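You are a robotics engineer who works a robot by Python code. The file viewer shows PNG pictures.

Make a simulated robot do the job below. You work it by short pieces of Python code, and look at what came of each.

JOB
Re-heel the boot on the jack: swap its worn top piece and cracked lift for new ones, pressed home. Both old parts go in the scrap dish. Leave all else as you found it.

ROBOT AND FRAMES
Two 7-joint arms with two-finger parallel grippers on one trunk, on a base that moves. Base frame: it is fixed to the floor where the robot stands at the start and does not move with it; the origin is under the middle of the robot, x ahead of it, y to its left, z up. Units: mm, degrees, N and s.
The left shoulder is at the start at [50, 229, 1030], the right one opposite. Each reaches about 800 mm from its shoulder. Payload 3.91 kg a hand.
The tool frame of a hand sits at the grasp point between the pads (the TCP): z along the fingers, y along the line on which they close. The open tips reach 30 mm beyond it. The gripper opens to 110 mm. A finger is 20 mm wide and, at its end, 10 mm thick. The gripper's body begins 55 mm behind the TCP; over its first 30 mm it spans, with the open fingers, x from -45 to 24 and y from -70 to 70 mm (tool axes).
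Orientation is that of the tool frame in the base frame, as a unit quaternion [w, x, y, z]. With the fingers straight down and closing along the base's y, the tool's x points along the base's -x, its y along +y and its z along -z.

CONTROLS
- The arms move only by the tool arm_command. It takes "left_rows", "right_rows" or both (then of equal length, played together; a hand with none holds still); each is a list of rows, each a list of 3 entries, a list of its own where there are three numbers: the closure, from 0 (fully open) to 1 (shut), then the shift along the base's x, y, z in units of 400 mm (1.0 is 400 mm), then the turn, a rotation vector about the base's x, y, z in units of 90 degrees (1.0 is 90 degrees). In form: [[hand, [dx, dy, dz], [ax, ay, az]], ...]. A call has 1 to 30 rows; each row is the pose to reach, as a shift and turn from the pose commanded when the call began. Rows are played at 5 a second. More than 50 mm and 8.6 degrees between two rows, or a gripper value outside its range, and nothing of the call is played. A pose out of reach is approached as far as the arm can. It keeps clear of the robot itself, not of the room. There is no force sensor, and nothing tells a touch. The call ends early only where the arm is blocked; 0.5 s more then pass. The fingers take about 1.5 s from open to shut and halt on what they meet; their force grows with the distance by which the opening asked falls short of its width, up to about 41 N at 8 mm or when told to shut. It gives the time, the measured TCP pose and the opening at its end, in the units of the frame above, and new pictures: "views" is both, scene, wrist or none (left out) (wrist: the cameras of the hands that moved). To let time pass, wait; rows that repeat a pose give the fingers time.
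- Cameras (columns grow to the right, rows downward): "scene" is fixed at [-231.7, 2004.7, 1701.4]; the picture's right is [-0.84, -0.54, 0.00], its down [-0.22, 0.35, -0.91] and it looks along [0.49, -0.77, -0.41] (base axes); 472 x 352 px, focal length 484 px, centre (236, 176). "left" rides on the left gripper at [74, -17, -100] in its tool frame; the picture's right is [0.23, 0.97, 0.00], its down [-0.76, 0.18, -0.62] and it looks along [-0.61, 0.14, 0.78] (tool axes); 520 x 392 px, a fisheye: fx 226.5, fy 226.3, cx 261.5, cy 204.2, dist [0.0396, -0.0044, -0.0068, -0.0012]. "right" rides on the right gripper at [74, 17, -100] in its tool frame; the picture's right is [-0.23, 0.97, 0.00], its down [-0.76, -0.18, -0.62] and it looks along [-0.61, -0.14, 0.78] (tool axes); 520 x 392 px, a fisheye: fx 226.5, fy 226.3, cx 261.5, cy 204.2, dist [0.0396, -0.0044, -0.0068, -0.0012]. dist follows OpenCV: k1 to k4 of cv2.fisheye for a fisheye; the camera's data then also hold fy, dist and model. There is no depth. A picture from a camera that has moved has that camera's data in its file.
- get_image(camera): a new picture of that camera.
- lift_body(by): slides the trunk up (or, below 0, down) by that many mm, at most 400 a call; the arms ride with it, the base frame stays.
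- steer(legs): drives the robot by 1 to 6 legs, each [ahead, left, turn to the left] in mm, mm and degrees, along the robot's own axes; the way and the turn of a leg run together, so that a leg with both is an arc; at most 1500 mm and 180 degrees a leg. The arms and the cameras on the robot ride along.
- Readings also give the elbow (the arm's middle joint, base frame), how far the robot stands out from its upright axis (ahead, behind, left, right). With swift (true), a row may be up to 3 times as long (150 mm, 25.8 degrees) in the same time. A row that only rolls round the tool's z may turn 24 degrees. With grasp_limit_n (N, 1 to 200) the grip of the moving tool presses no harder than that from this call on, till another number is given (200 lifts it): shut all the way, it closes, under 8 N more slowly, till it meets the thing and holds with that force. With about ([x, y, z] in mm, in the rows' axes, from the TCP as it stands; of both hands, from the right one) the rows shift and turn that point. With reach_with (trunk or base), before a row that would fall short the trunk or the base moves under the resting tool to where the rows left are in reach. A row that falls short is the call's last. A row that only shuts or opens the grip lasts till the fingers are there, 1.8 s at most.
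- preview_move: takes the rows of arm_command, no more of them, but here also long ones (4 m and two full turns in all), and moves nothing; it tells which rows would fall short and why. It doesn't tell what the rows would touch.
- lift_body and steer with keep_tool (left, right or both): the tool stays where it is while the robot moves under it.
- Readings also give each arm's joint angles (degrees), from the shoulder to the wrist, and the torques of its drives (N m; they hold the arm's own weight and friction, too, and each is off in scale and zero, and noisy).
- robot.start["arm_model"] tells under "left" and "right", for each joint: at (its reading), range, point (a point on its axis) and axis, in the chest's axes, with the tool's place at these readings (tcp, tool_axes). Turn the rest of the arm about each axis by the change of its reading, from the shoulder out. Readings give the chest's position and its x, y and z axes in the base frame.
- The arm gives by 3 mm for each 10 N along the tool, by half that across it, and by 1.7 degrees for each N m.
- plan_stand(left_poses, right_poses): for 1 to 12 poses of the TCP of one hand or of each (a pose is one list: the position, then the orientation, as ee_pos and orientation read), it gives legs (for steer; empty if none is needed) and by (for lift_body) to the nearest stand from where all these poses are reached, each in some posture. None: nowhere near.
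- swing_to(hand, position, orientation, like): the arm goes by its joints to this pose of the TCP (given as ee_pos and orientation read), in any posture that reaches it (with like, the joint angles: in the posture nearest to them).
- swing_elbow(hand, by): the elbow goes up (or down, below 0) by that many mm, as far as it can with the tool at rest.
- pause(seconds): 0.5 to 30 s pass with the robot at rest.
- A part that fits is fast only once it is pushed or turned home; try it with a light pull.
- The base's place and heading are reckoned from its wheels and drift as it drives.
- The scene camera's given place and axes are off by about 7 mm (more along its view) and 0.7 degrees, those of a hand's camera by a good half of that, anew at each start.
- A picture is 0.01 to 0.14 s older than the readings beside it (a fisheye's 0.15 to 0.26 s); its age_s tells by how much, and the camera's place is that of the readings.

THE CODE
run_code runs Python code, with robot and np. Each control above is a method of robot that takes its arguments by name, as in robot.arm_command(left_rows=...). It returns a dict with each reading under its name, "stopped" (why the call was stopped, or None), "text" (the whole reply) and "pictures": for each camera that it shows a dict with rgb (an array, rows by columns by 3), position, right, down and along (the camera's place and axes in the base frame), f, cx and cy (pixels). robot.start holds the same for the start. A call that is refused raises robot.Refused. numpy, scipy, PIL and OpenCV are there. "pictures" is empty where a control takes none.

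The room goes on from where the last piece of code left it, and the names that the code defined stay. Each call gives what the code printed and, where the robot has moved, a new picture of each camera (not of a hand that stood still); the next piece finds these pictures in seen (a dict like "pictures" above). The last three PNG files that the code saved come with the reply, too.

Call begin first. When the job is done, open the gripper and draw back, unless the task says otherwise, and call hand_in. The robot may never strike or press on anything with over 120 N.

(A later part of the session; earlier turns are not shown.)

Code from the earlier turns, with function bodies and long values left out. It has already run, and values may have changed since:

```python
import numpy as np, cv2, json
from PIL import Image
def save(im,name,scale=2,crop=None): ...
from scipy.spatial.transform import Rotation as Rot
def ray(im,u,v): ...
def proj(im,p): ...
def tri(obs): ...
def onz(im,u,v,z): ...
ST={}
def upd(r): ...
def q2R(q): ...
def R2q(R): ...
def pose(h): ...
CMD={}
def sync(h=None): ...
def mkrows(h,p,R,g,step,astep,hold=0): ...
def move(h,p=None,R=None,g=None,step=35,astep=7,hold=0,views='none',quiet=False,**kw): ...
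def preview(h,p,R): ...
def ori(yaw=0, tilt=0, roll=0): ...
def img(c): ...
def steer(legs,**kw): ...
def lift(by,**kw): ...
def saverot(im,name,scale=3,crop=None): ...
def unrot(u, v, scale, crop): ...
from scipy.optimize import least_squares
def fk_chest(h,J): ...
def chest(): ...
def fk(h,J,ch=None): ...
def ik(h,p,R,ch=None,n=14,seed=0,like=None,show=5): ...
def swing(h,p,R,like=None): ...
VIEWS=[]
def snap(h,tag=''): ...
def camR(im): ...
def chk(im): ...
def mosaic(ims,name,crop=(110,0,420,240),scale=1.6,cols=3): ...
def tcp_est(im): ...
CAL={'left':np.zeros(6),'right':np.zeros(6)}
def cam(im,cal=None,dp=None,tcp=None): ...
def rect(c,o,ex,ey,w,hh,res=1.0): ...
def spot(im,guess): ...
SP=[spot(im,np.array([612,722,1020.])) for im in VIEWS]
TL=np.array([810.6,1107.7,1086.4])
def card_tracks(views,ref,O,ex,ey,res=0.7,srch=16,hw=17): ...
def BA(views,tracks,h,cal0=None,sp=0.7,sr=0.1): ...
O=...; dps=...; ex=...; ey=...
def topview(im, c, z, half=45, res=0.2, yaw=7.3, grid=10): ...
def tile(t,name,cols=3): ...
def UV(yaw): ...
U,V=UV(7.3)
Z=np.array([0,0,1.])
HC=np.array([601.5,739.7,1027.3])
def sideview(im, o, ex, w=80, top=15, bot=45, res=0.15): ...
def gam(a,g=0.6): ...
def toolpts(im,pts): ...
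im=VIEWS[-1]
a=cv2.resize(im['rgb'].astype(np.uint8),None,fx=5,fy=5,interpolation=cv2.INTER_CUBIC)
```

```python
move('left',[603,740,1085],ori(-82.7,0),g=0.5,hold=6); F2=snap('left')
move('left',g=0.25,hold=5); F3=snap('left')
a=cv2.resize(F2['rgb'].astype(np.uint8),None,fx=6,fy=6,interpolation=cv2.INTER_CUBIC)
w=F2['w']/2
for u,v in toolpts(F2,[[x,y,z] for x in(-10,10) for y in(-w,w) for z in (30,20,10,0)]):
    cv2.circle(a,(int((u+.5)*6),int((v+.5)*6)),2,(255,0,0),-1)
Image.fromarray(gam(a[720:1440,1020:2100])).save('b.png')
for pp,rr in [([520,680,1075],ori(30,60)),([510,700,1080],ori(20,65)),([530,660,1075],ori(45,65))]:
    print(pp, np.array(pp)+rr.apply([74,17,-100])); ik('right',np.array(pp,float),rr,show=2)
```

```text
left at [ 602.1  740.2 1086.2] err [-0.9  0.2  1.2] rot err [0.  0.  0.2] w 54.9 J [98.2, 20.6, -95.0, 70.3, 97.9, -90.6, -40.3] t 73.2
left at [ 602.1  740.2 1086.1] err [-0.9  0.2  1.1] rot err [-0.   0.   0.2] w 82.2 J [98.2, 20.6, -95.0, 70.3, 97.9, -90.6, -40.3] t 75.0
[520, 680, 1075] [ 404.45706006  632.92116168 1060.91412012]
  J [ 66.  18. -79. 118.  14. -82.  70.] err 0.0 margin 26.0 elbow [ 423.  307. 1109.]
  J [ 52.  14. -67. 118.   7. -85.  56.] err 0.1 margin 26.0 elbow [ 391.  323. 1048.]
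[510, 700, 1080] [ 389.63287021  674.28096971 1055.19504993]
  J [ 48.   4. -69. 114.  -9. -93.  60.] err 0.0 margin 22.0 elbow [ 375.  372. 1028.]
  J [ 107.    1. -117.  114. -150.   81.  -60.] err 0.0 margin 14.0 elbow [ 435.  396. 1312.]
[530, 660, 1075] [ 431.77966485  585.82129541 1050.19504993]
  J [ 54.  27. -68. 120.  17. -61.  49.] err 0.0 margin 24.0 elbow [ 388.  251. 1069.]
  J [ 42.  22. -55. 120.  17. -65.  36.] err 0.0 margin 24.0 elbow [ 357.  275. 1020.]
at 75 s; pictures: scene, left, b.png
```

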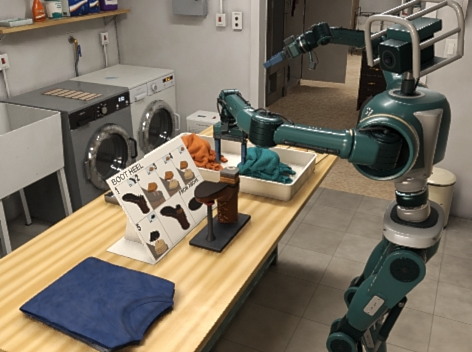

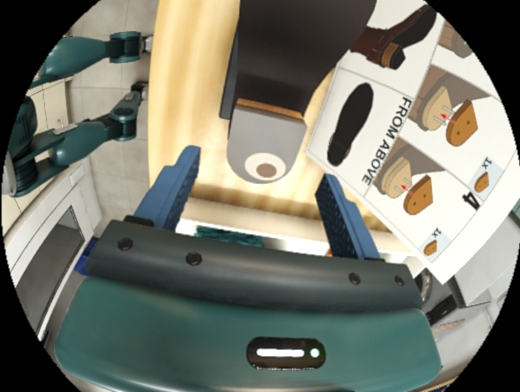

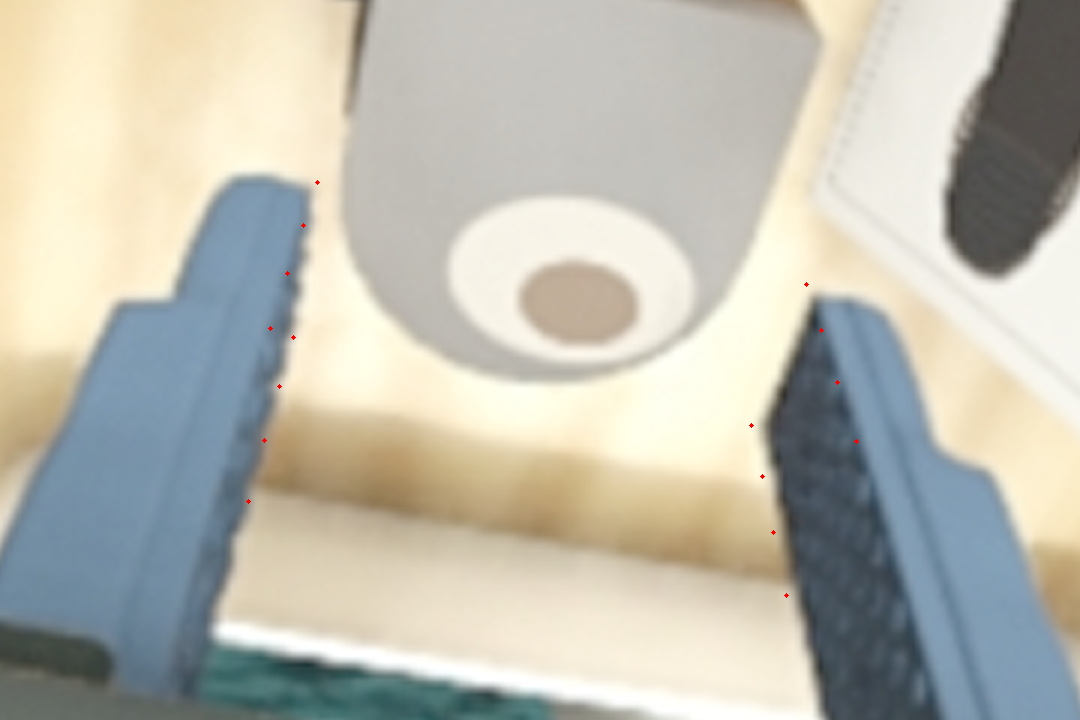

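```python
ob=[(109.8,1,-1,(301+600)/5-.5,(122+600)/5-.5),(109.8,-1,-1,(296+600)/5-.5,(246+600)/5-.5),(109.8,1,1,(1111+600)/5-.5,(290+600)/5-.5),(109.8,-1,1,(1062+600)/5-.5,(389+600)/5-.5),
    (54.9,1,-1,(309+1020)/6-.5,(188+720)/6-.5),(54.9,1,1,(817+1020)/6-.5,(297+720)/6-.5),(54.9,-1,1,(766+1020)/6-.5,(425+720)/6-.5)]
def f(x): return np.concatenate([toolpts(F2,[x[0]+sx*x[1],x[2]+sy*(w/2+x[3]),x[4]])-[u,v] for w,sx,sy,u,v in ob])
s=least_squares(f,[0,10,0,0,30]); print(s.x.round(2),s.fun.round(2))
pO=np.array([505,680,1078.]); RO=ori(25,62)
move('right',[480,560,1200],ori(20,60))
move('right',pO,RO,hold=2)
O1=snap('right'); saverot(O1,'a.png',4,(120,0,420,220))
```

```text
[ 0.45  9.19  0.39  0.92 28.64] [-0.11  0.12 -0.08 -0.44  0.03 -0.18 -0.33  0.24  0.16  0.37  0.21 -0.27
  0.09  0.13]
right at [ 479.7  561.  1199.4] err [-0.3  1.  -0.6] rot err [-0.2 -0.3  0.1] w 110.1 J [128.5, 32.0, -109.0, 139.1, 51.3, -74.8, 105.7] t 76.9
right at [ 505.3  682.3 1077.9] err [ 0.3  2.3 -0.1] rot err [-0.  -0.  -0.1] w 110.1 J [108.5, 6.7, -117.7, 118.9, 29.2, -74.9, 117.1] t 78.4
at 78 s; pictures: scene, right, a.png
```

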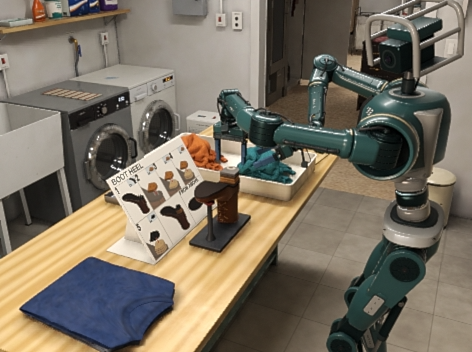

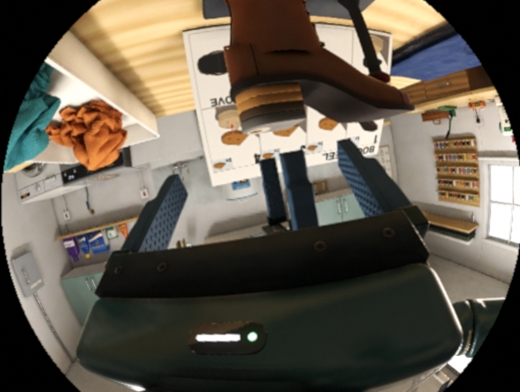

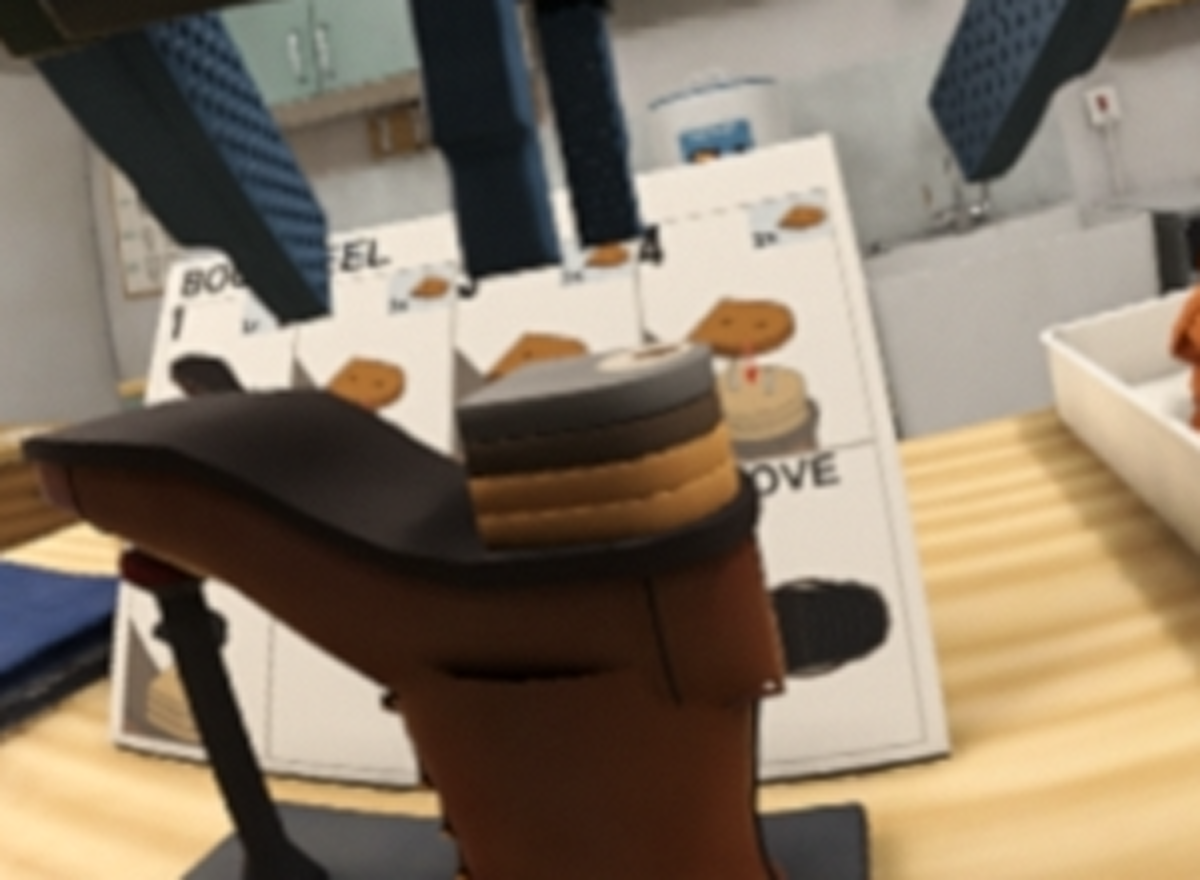

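```python
RH=ori(-82.7,0); TIP=28.6
pg=np.array([HC[0],HC[1],1027.3-7.2+TIP])+5*V
move('left',pg+[0.8,0.3,15],RH,g=0.3,step=15,hold=1)
move('left',pg+[0.8,0.3,0],RH,step=6,hold=3)
a=snap('left'); print(tcp_est(a)[0]-pg, fk('left',a['J'])[0]-pg)
o=snap('right')
saverot(o,'a.png',6,(200,60,360,190))
tile([topview(a,HC,1027.3,res=0.15)],'b.png',1)
```

```text
left at [ 599.3  745.8 1062.6] err [-2.4  0.8 -1.1] rot err [0.  0.  0.2] w 76.5 J [96.3, 21.5, -96.5, 71.4, 96.8, -87.8, -40.3] t 79.3
left at [ 599.4  744.8 1048.9] err [-2.3 -0.2  0.2] rot err [ 0.  -0.2  0.1] w 76.5 J [94.8, 21.5, -96.8, 71.5, 95.8, -86.6, -40.2] t 80.6
[-1.16592577 -0.46860775  0.78618626] [-0.49913487 -0.33599822 -0.11386503]
at 81 s; pictures: scene, left, a.png, b.png
```

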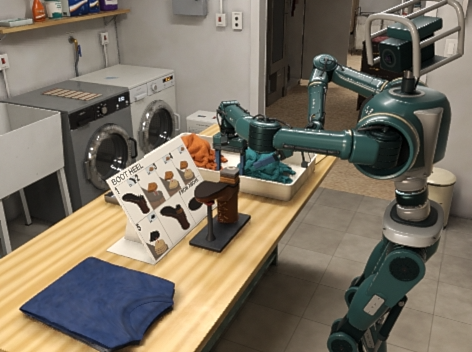

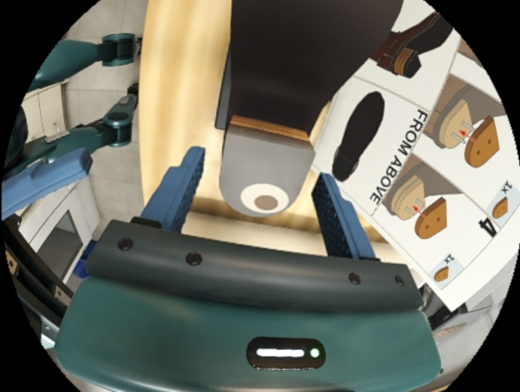

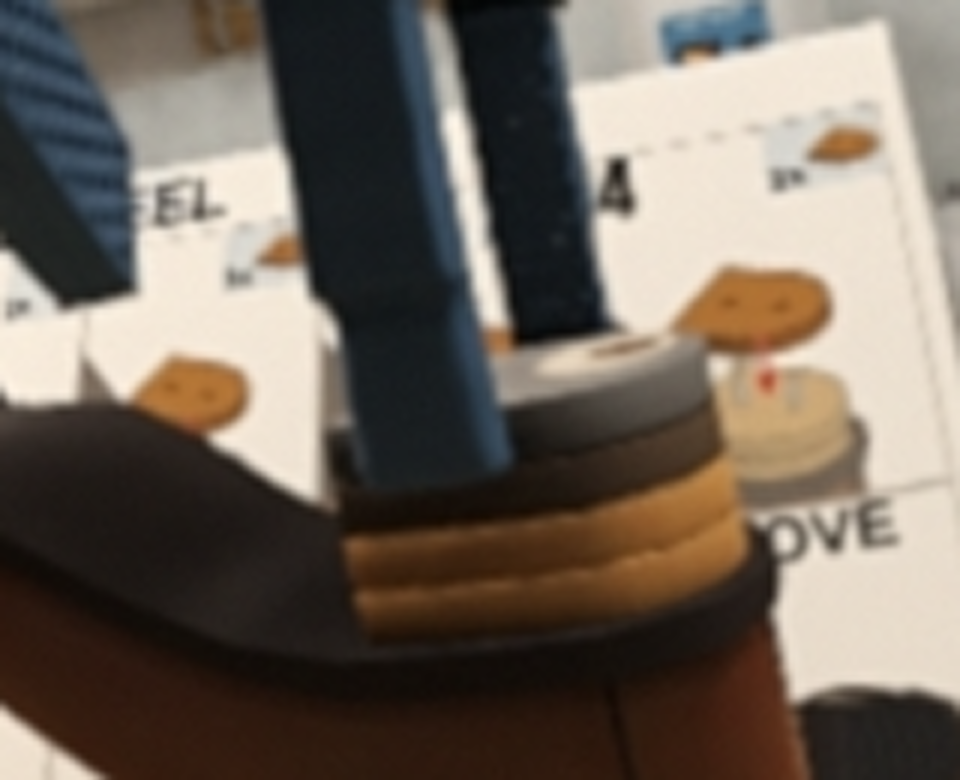

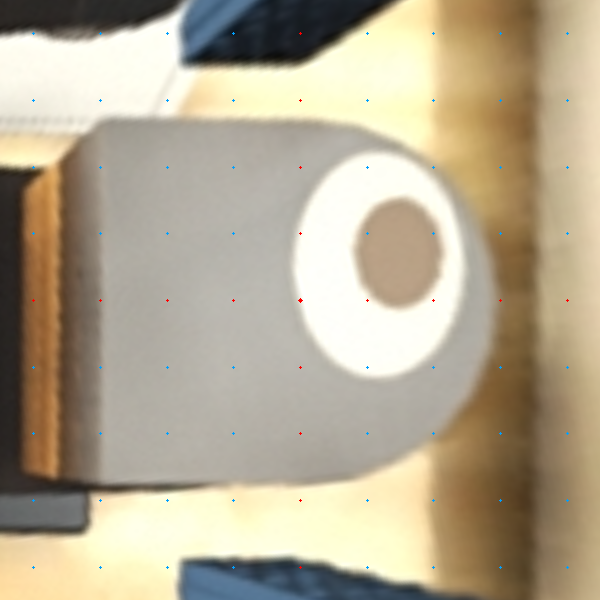

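```python
move('left',CMD['left'][0]+1.0*U,g=1-59/110,hold=4)
a=snap('left'); print(tcp_est(a)[0]-pg, fk('left',a['J'])[0]-pg)
o=snap('right')
saverot(o,'a.png',6,(200,60,360,190))
save(a,'b.png',6,(180,90,350,240))
```

```text
left at [ 600.8  745.8 1048.4] err [-1.9  0.7 -0.3] rot err [ 0.  -0.2  0.1] w 58.6 J [94.8, 21.4, -96.8, 71.2, 95.8, -86.6, -40.4] t 81.7
[0.11517251 0.51646377 0.26949297] [ 0.49550182 -0.01199966  0.03490412]
at 82 s; pictures: scene, left, a.png, b.png
```

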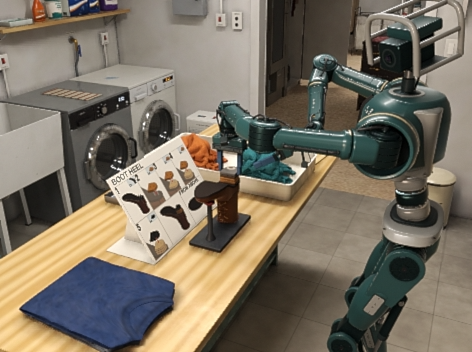

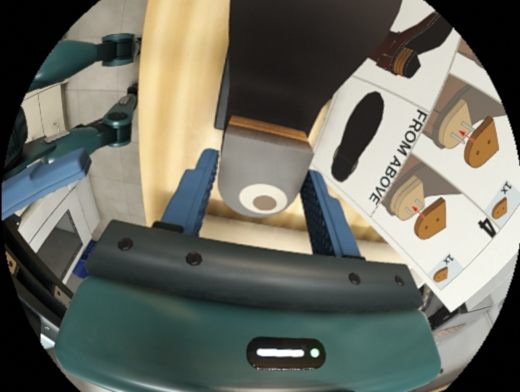

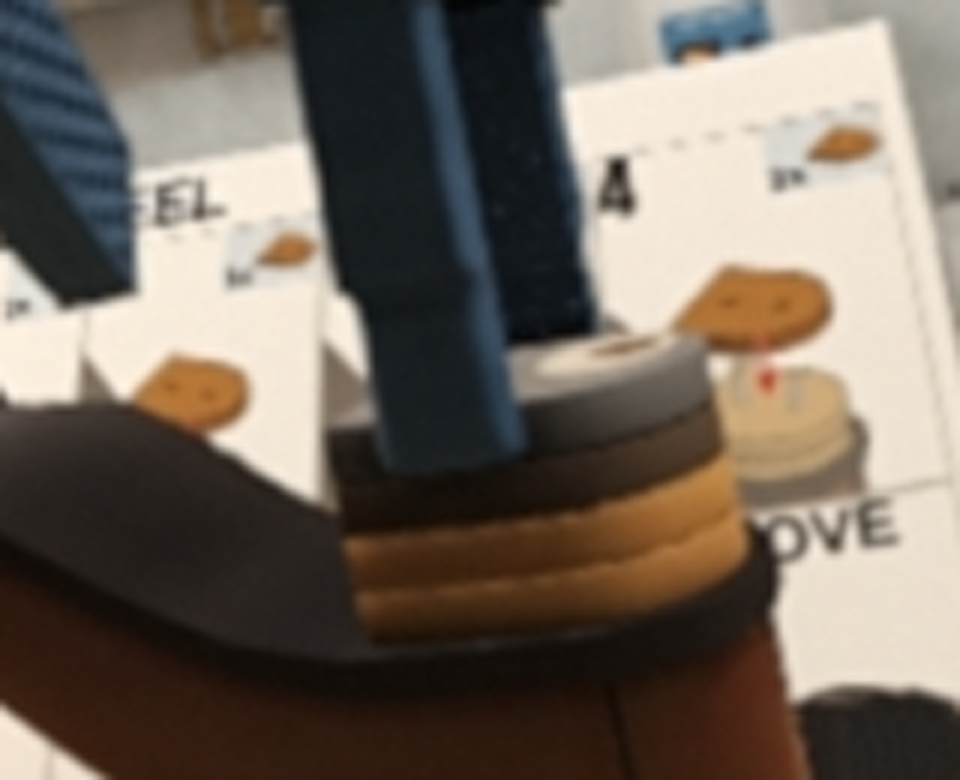

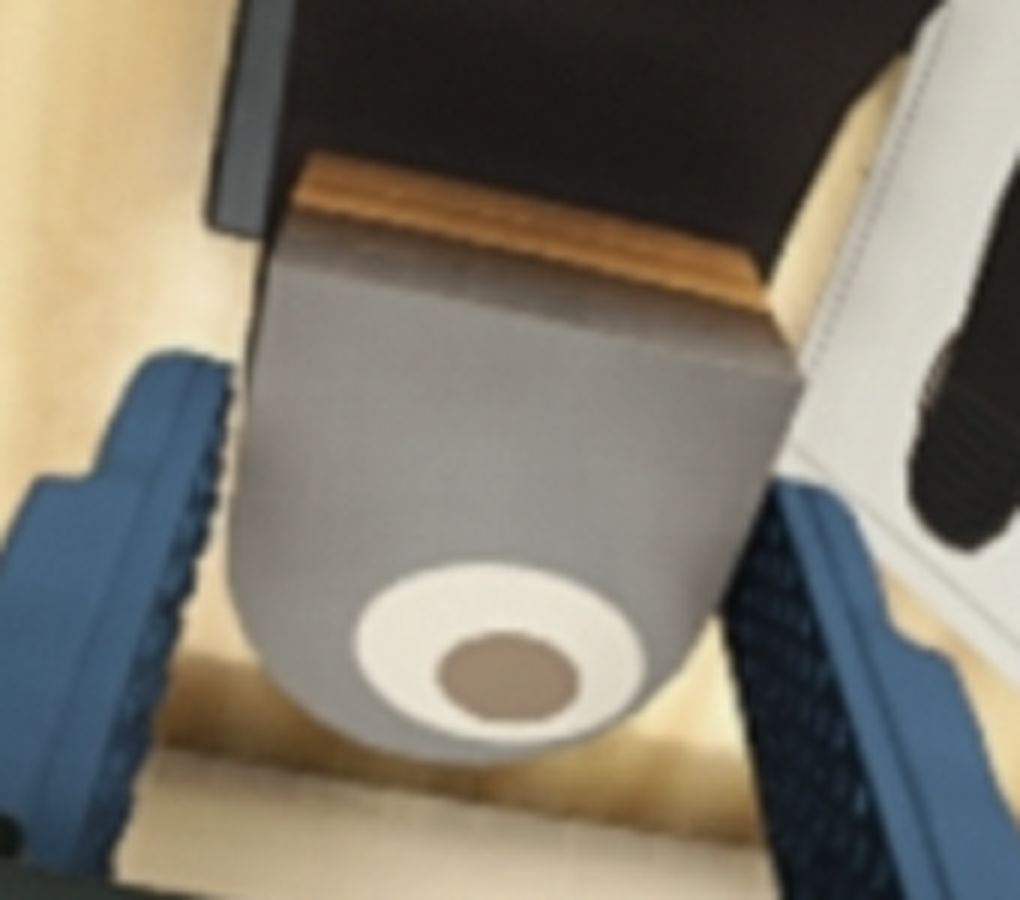

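```python
move('left',CMD['left'][0]+[0,0,0.6],hold=1)
move('left',g=1,hold=4)
print(ST['left_joint torques'])
OS=[snap('right')]
for k in range(3):
    move('left',CMD['left'][0]+[0,0,4],step=1.5,hold=2); print(ST['left_joint torques'])
    OS.append(snap('right'))
def rotcrop(im,crop,scale):
    x=im['rgb'][crop[1]:crop[3],crop[0]:crop[2]].astype(np.uint8)
    return cv2.resize(np.ascontiguousarray(x[::-1,::-1]),None,fx=scale,fy=scale,interpolation=cv2.INTER_CUBIC)
tile([gam(rotcrop(o,(215,65,335,165),5),.75) for o in OS],'a.png',2)
```

```text
left at [ 600.8  745.7 1048.5] err [-1.9  0.6 -0.8] rot err [ 0.  -0.2  0.1] w 58.6 J [94.8, 21.4, -96.8, 71.2, 95.8, -86.6, -40.4] t 82.2
left at [ 600.7  745.8 1048.5] err [-2.   0.7 -0.8] rot err [ 0.  -0.2  0.1] w 55.1 J [94.8, 21.4, -96.8, 71.3, 95.8, -86.6, -40.4] t 83.6
[11.01, 0.06, 5.38, -0.74, 0.04, 0.07, 0.05]
left at [ 600.1  744.4 1054. ] err [-2.6 -0.7  0.7] rot err [ 0.  -0.2  0.1] w 55.1 J [95.1, 21.2, -96.5, 70.9, 96.0, -87.1, -40.5] t 84.7
[11.38, 0.39, 5.49, -0.81, 0.04, 0.03, 0.01]
left at [ 601.6  745.5 1057.6] err [-1.1  0.4  0.3] rot err [ 0.1  0.2 -0.1] w 0.0 J [95.4, 21.0, -96.3, 70.4, 96.2, -87.8, -40.9] t 86.6
[10.98, 0.3, 5.35, -0.59, 0.03, 0.13, 0.08]
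left at [ 600.8  744.1 1062.1] err [-1.9 -1.   0.8] rot err [ 0.1  0.2 -0.1] w 0.0 J [95.7, 21.0, -96.0, 70.4, 96.4, -88.3, -40.8] t 87.7
[11.11, 0.12, 5.28, -0.99, 0.03, 0.1, 0.04]
at 88 s; pictures: scene, left, a.png
```

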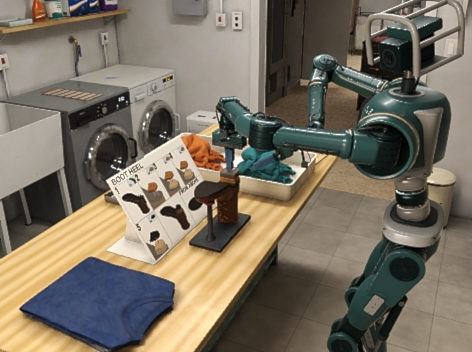

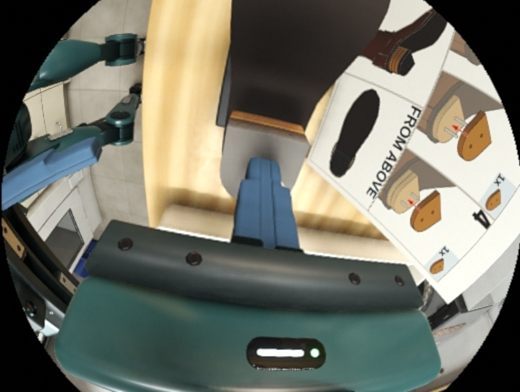

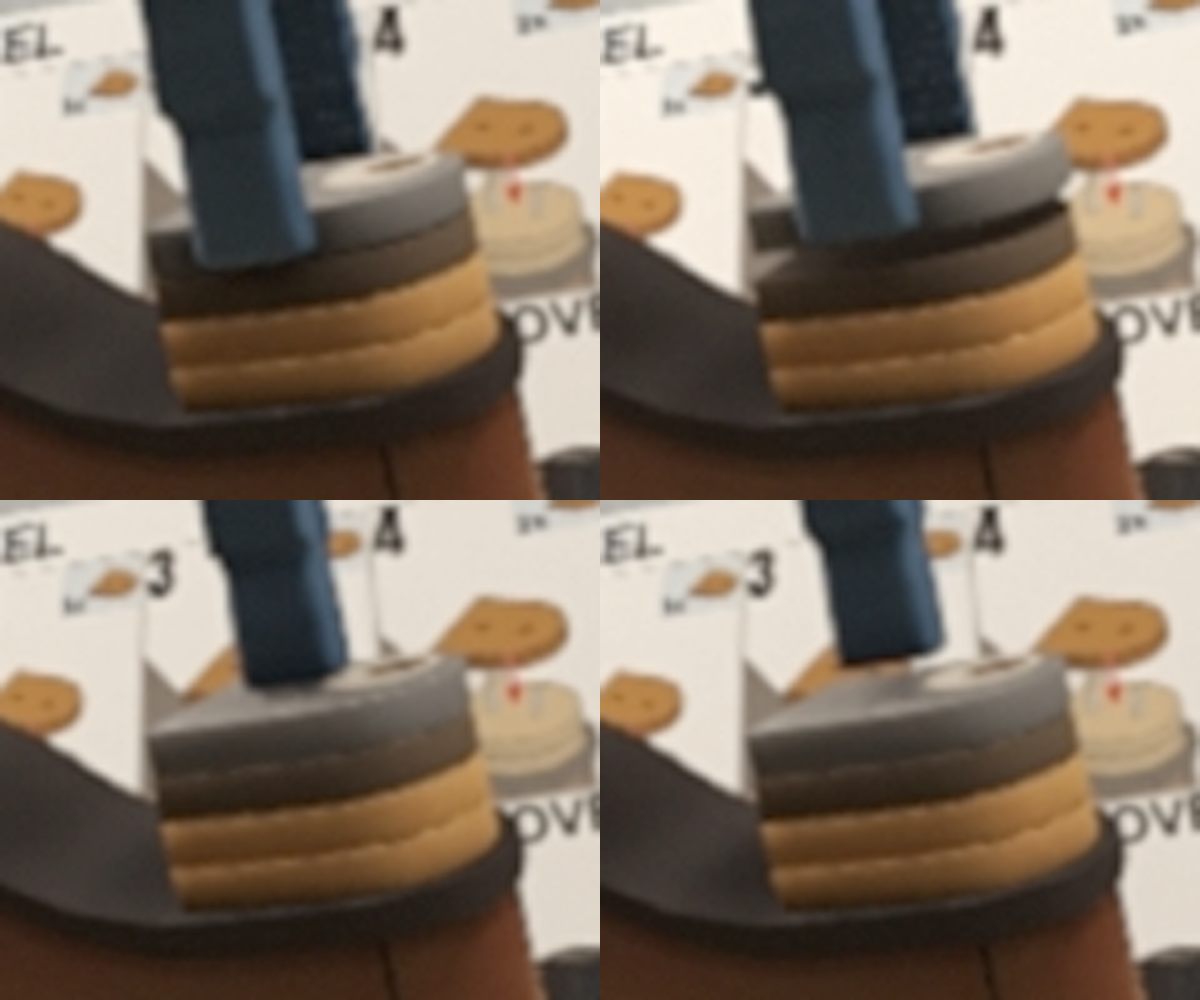

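```python
move('left',CMD['left'][0]+[0,0,5],g=0.35,hold=6)
a0=snap('left')
pc=CMD['left'][0].copy(); pc[2]=1048.2
move('left',pc,step=6,hold=2)
move('left',g=1-59/110,hold=3)
a1=snap('left'); o1=snap('right')
move('left',g=1,hold=4,grasp_limit_n=25)
a2=snap('left'); o2=snap('right')
r=upd(robot.pause(seconds=3)); print(ST['left_width'],ST['left_ee_pos'])
a3=snap('left')
def crop(im,c,s): return cv2.resize(np.ascontiguousarray(im['rgb'][c[1]:c[3],c[0]:c[2]].astype(np.uint8)),None,fx=s,fy=s,interpolation=cv2.INTER_CUBIC)
tile([gam(crop(x,(185,105,345,235),4.5),.75) for x in (a0,a1,a2,a3)],'a.png',2)
tile([gam(rotcrop(o,(235,85,315,145),9),.6) for o in (o1,o2)],'b.png',2)
```

```text
left at [ 600.9  743.9 1066.6] err [-1.8 -1.2  0.3] rot err [ 0.1  0.1 -0.1] w 71.1 J [96.1, 21.0, -95.7, 70.3, 96.6, -88.7, -40.9] t 89.2
left at [ 601.2  744.8 1048.9] err [-1.5 -0.3  0.7] rot err [ 0.1  0.1 -0.1] w 71.1 J [94.3, 21.0, -96.1, 70.5, 95.3, -87.2, -40.7] t 90.7
left at [ 601.2  744.8 1048.9] err [-1.5 -0.3  0.7] rot err [ 0.1  0.1 -0.1] w 59.1 J [94.3, 21.0, -96.1, 70.5, 95.3, -87.2, -40.7] t 91.8
left at [ 600.7  744.7 1048.9] err [-2.  -0.4  0.7] rot err [ 0.1  0.2 -0.1] w 55.3 J [94.3, 21.1, -96.1, 70.6, 95.4, -87.2, -40.7] t 93.4
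55.3 [600.7, 744.7, 1048.9]
at 96 s; pictures: scene, left, a.png, b.png
```

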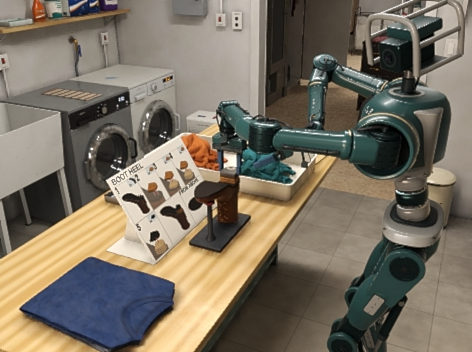

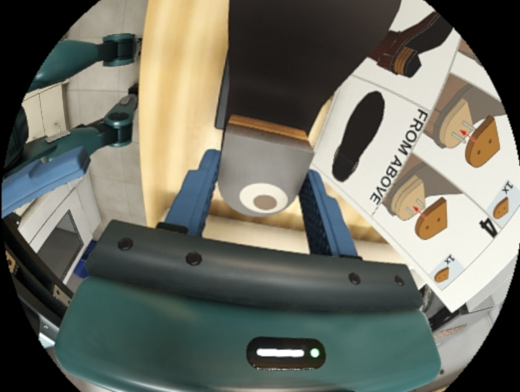

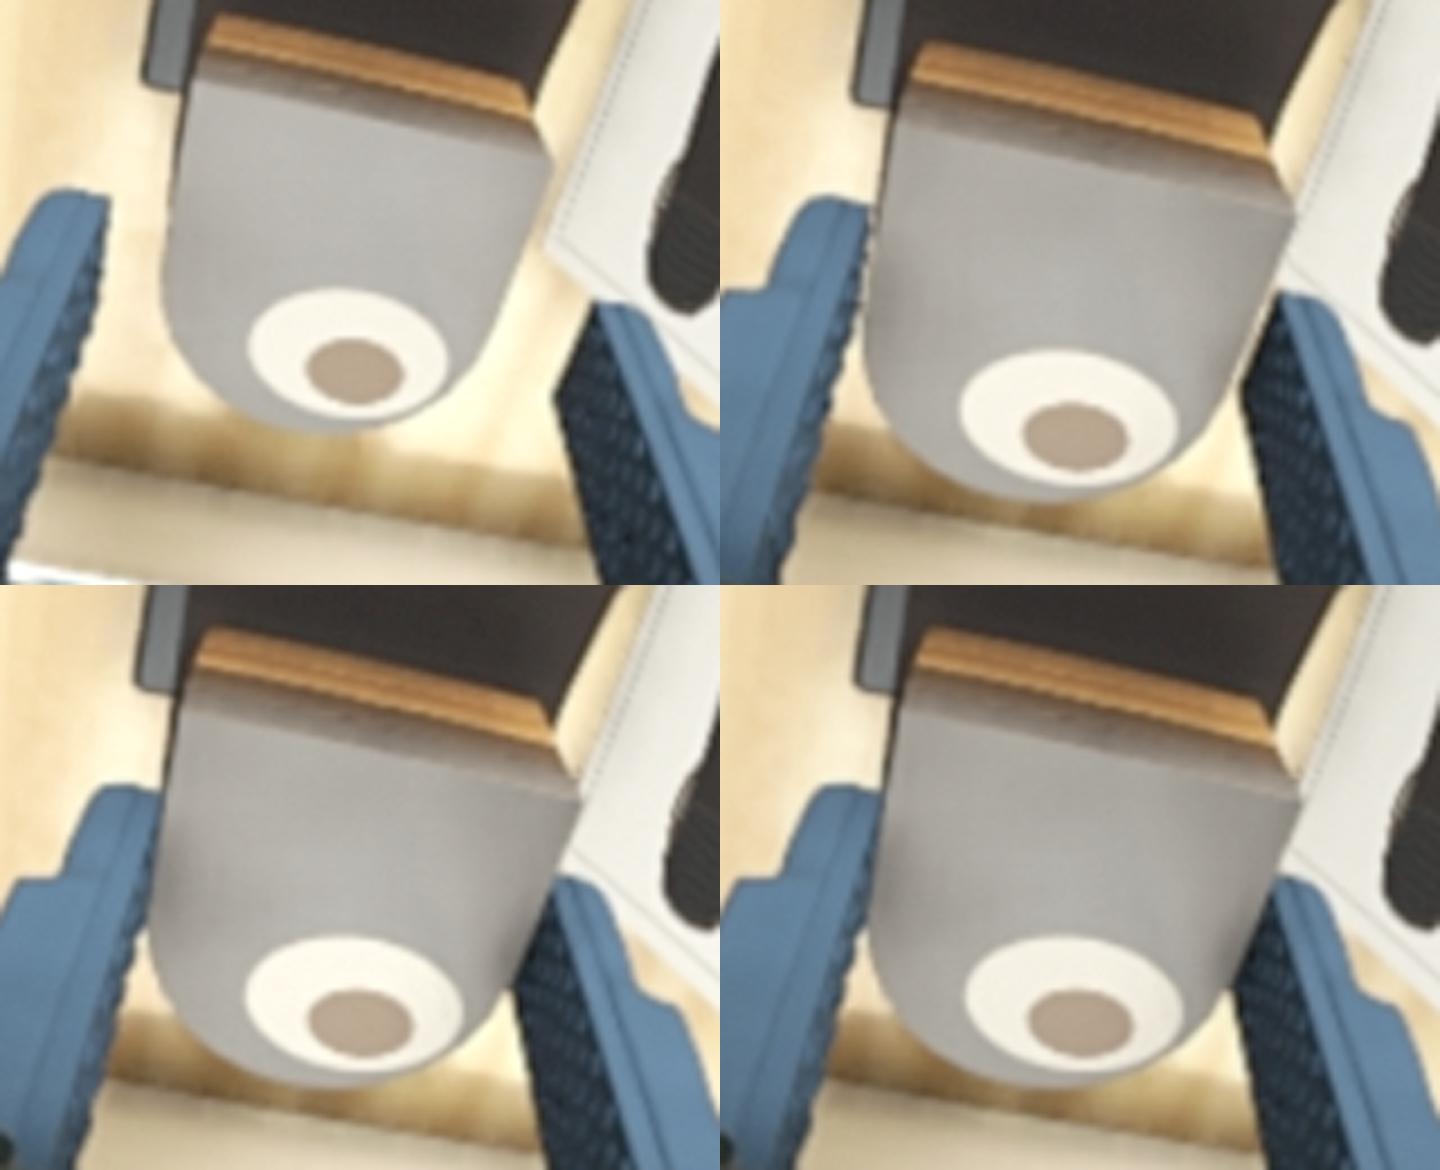

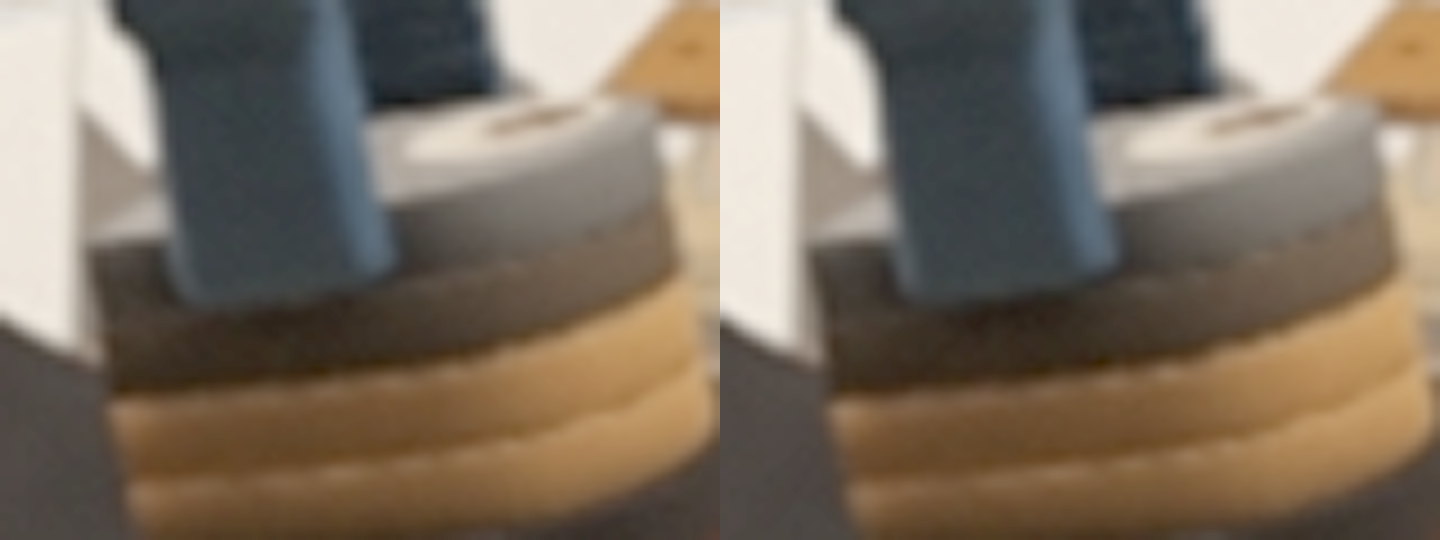

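```python
def spot2(im,uv=(265,203)):
    g=cv2.resize(im['rgb'].astype(np.uint8),None,fx=4,fy=4,interpolation=cv2.INTER_CUBIC).astype(float)
    x0,y0=int(uv[0]*4)-100,int(uv[1]*4)-100; s=g[y0:y0+200,x0:x0+200]; lum=s.mean(2)
    n,lab,stt,cen=cv2.connectedComponentsWithStats((lum<175).astype(np.uint8)); i=lab[100,100]
    return ((cen[i]+[x0,y0]+.5)/4-.5).round(2),stt[i][4]
print(spot2(a3)); LS=[];OS=[]
for k in range(3):
    move('left',CMD['left'][0]+[0,0,1.5],step=1.5,hold=1); print(ST['left_joint torques'])
    LS.append(snap('left')); OS.append(snap('right')); print(spot2(LS[-1]))
upd(robot.pause(seconds=3)); LS.append(snap('left')); OS.append(snap('right')); print(spot2(LS[-1]),ST['left_width'])
tile([gam(rotcrop(o,(235,85,315,155),8),.6) for o in OS],'b.png',2)
```

```text
(array([264.74, 202.01]), np.int32(4344))
left at [ 600.8  744.5 1049.1] err [-1.9 -0.6 -0.6] rot err [ 0.1  0.3 -0.1] w 55.3 J [94.3, 20.9, -96.1, 70.4, 95.4, -87.4, -40.7] t 96.9
[11.97, -0.52, 5.96, -1.04, 0.05, 0.35, 0.02]
(array([264.75, 202.  ]), np.int32(4411))
left at [ 599.8  744.4 1051.5] err [-2.9 -0.7  0.3] rot err [ 0.1  0.2 -0.1] w 55.3 J [94.5, 21.0, -95.9, 70.6, 95.5, -87.5, -40.7] t 97.9
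[11.33, 0.12, 5.72, -0.81, 0.01, 0.21, 0.04]
(array([264.73, 202.01]), np.int32(4292))
left at [ 602.   744.2 1054.5] err [-0.7 -0.9  1.8] rot err [ 0.1  0.2 -0.2] w 55.3 J [94.7, 21.0, -95.8, 70.6, 95.5, -87.7, -40.7] t 98.4
[11.27, 0.37, 5.48, -0.83, 0.09, 0.03, 0.02]
(array([264.73, 202.01]), np.int32(4180))
(array([264.76, 202.01]), np.int32(4051)) 55.3
at 101 s; pictures: scene, left, b.png
```

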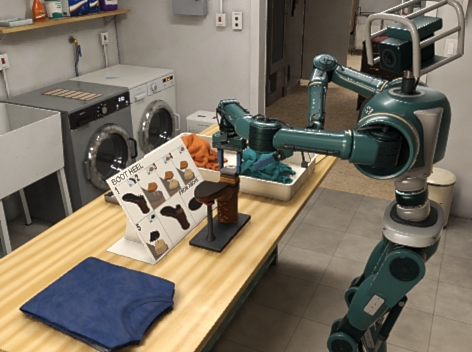

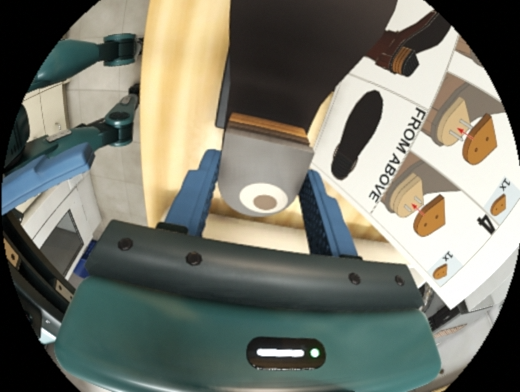

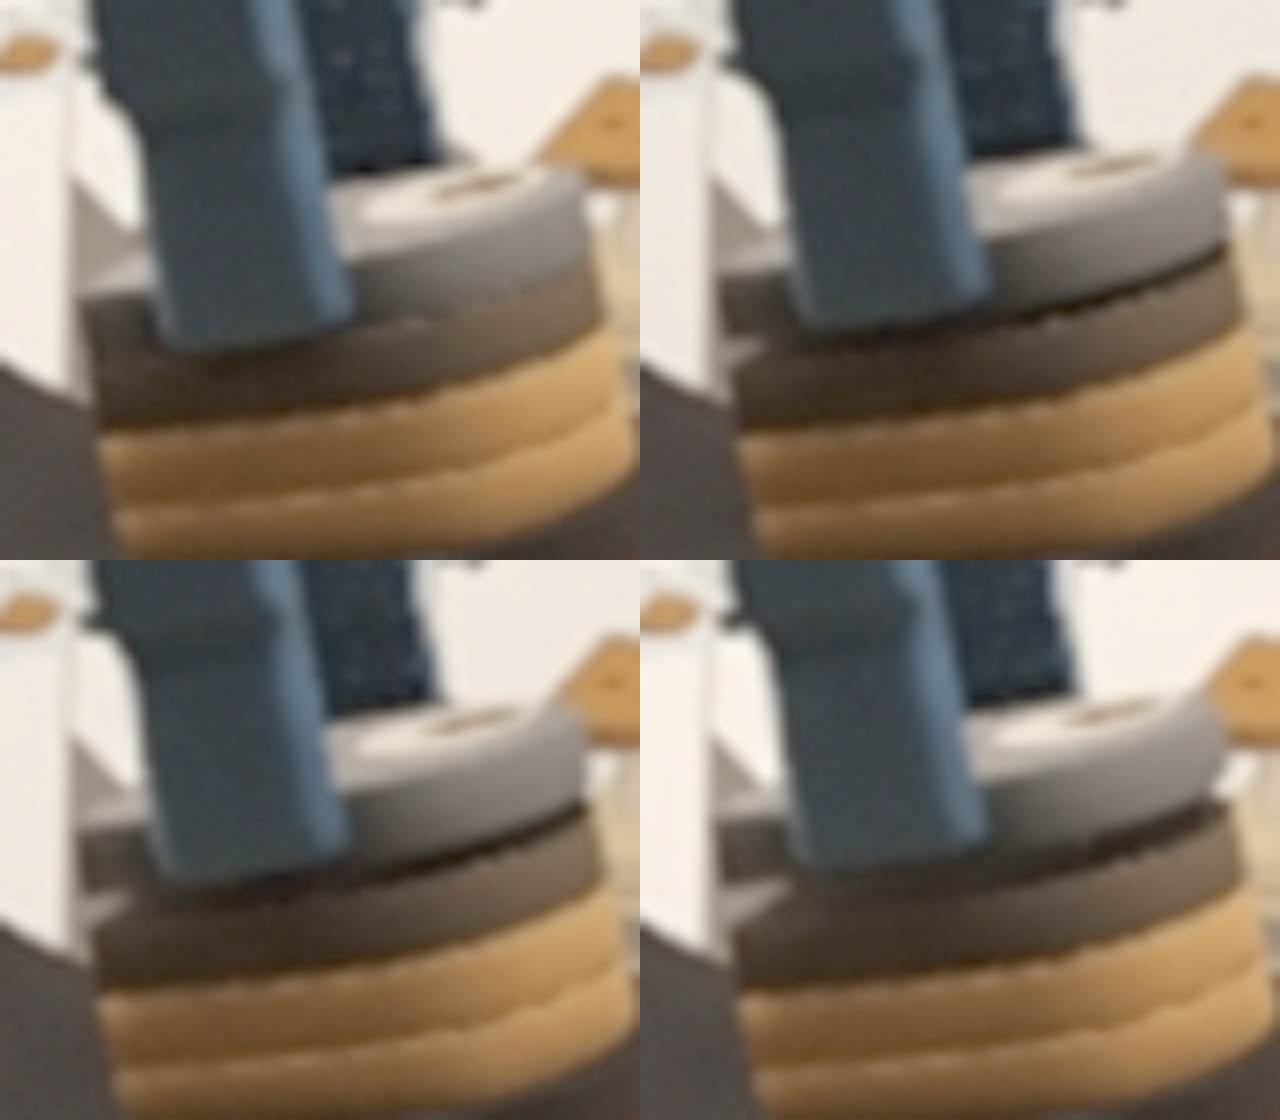

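```python
LS=[];OS=[]
for k in range(4):
    move('left',CMD['left'][0]+[0,0,1.5],step=1.5,hold=2); print(ST['left_joint torques'])
    LS.append(snap('left')); OS.append(snap('right')); print(spot2(LS[-1]))
    if ST['left_width']<50: break
tile([gam(rotcrop(o,(235,85,315,155),8),.6) for o in OS],'b.png',2)
```

```text
left at [ 601.2  744.9 1053.9] err [-1.5 -0.2 -0.3] rot err [ 0.1  0.2 -0.1] w 55.3 J [94.7, 21.0, -96.6, 70.6, 95.9, -87.0, -40.7] t 102.2
[11.42, 0.08, 5.6, -0.64, 0.06, 0.02, 0.05]
(array([264.73, 202.  ]), np.int32(4288))
left at [ 602.4  742.2 1057. ] err [-0.3 -2.9  1.3] rot err [ 0.1  0.2 -0.2] w 55.3 J [94.8, 21.0, -96.5, 70.6, 95.9, -87.2, -40.7] t 102.9
[11.13, 0.43, 5.44, -0.74, 0.02, 0.11, 0.05]
(array([264.73, 202.01]), np.int32(4130))
left at [ 601.7  743.5 1058.3] err [-1.  -1.6  1.1] rot err [ 0.1  0.2 -0.1] w 55.3 J [94.9, 21.1, -96.4, 70.8, 96.0, -87.3, -40.6] t 103.6
[11.37, -0.22, 5.54, -1.06, 0.08, 0.05, 0.01]
(array([264.74, 202.  ]), np.int32(4255))
left at [ 600.9  744.7 1060.2] err [-1.8 -0.4  1.5] rot err [ 0.1  0.2 -0.1] w 55.3 J [95.1, 21.3, -96.3, 71.0, 96.1, -87.5, -40.6] t 104.3
[11.04, -0.02, 5.42, -0.96, 0.03, 0.07, 0.05]
(array([264.77, 202.04]), np.int32(3836))
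at 104 s; pictures: scene, left, b.png
```

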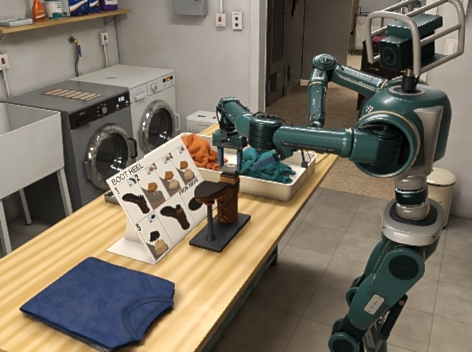

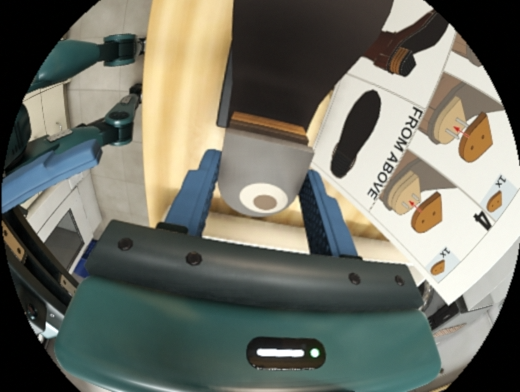

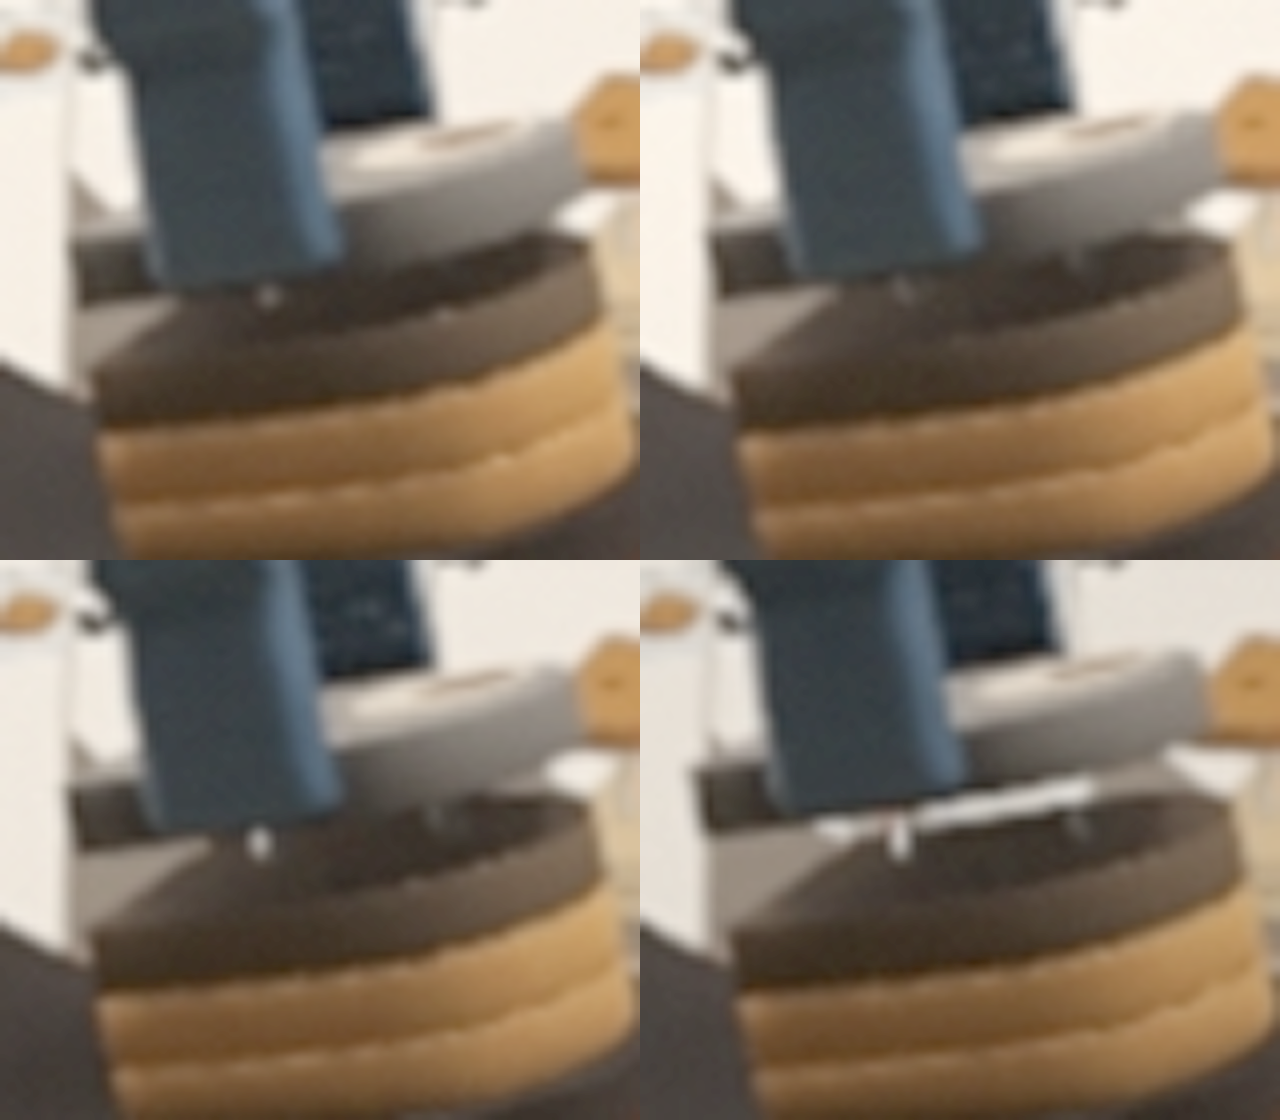

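```python
move('left',CMD['left'][0]+[0,0,25],step=8,hold=1)
o=snap('right'); Image.fromarray(gam(rotcrop(o,(225,75,325,185),9),.6)).save('b.png')
PV=[]
for p,R in [([603,715,1100],ori(-83,0)),([603,740,1120],ori(-83,20)),([600,740,1115],ori(-35,15))]:
    move('left',p,R,hold=2,step=20,astep=5); PV.append(snap('left')); print(spot2(PV[-1]))
tile([gam(topview(im,HC,1018.2),.6) for im in PV]+[gam(crop(im,(200,40,350,190),3),.6) for im in PV],'a.png')
```

```text
left at [ 601.2  743.9 1083.1] err [-1.5 -1.2 -0.6] rot err [ 0.1  0.2 -0.2] w 55.3 J [97.0, 21.0, -94.9, 70.4, 97.0, -90.1, -40.8] t 105.5
left at [ 601.1  714.  1100.1] err [-1.9 -1.   0.1] rot err [0.1 0.2 0.2] w 55.3 J [98.0, 16.8, -93.5, 68.4, 97.6, -91.9, -38.5] t 106.5
(array([264.76, 202.  ]), np.int32(4034))
left at [ 602.7  738.6 1120.6] err [-0.3 -1.4  0.6] rot err [-0.   0.2  0.1] w 55.3 J [95.5, 29.0, -86.4, 73.1, 107.1, -83.4, -45.5] t 108.2
(array([264.76, 201.91]), np.int32(4792))
left at [ 598.8  738.4 1116.3] err [-1.2 -1.6  1.3] rot err [-0.1  0.1 -0.2] w 55.3 J [100.7, 30.1, -93.3, 83.9, 96.2, -78.2, 11.7] t 110.7
(array([264.8 , 201.69]), np.int32(5090))
at 111 s; pictures: scene, left, b.png, a.png
```

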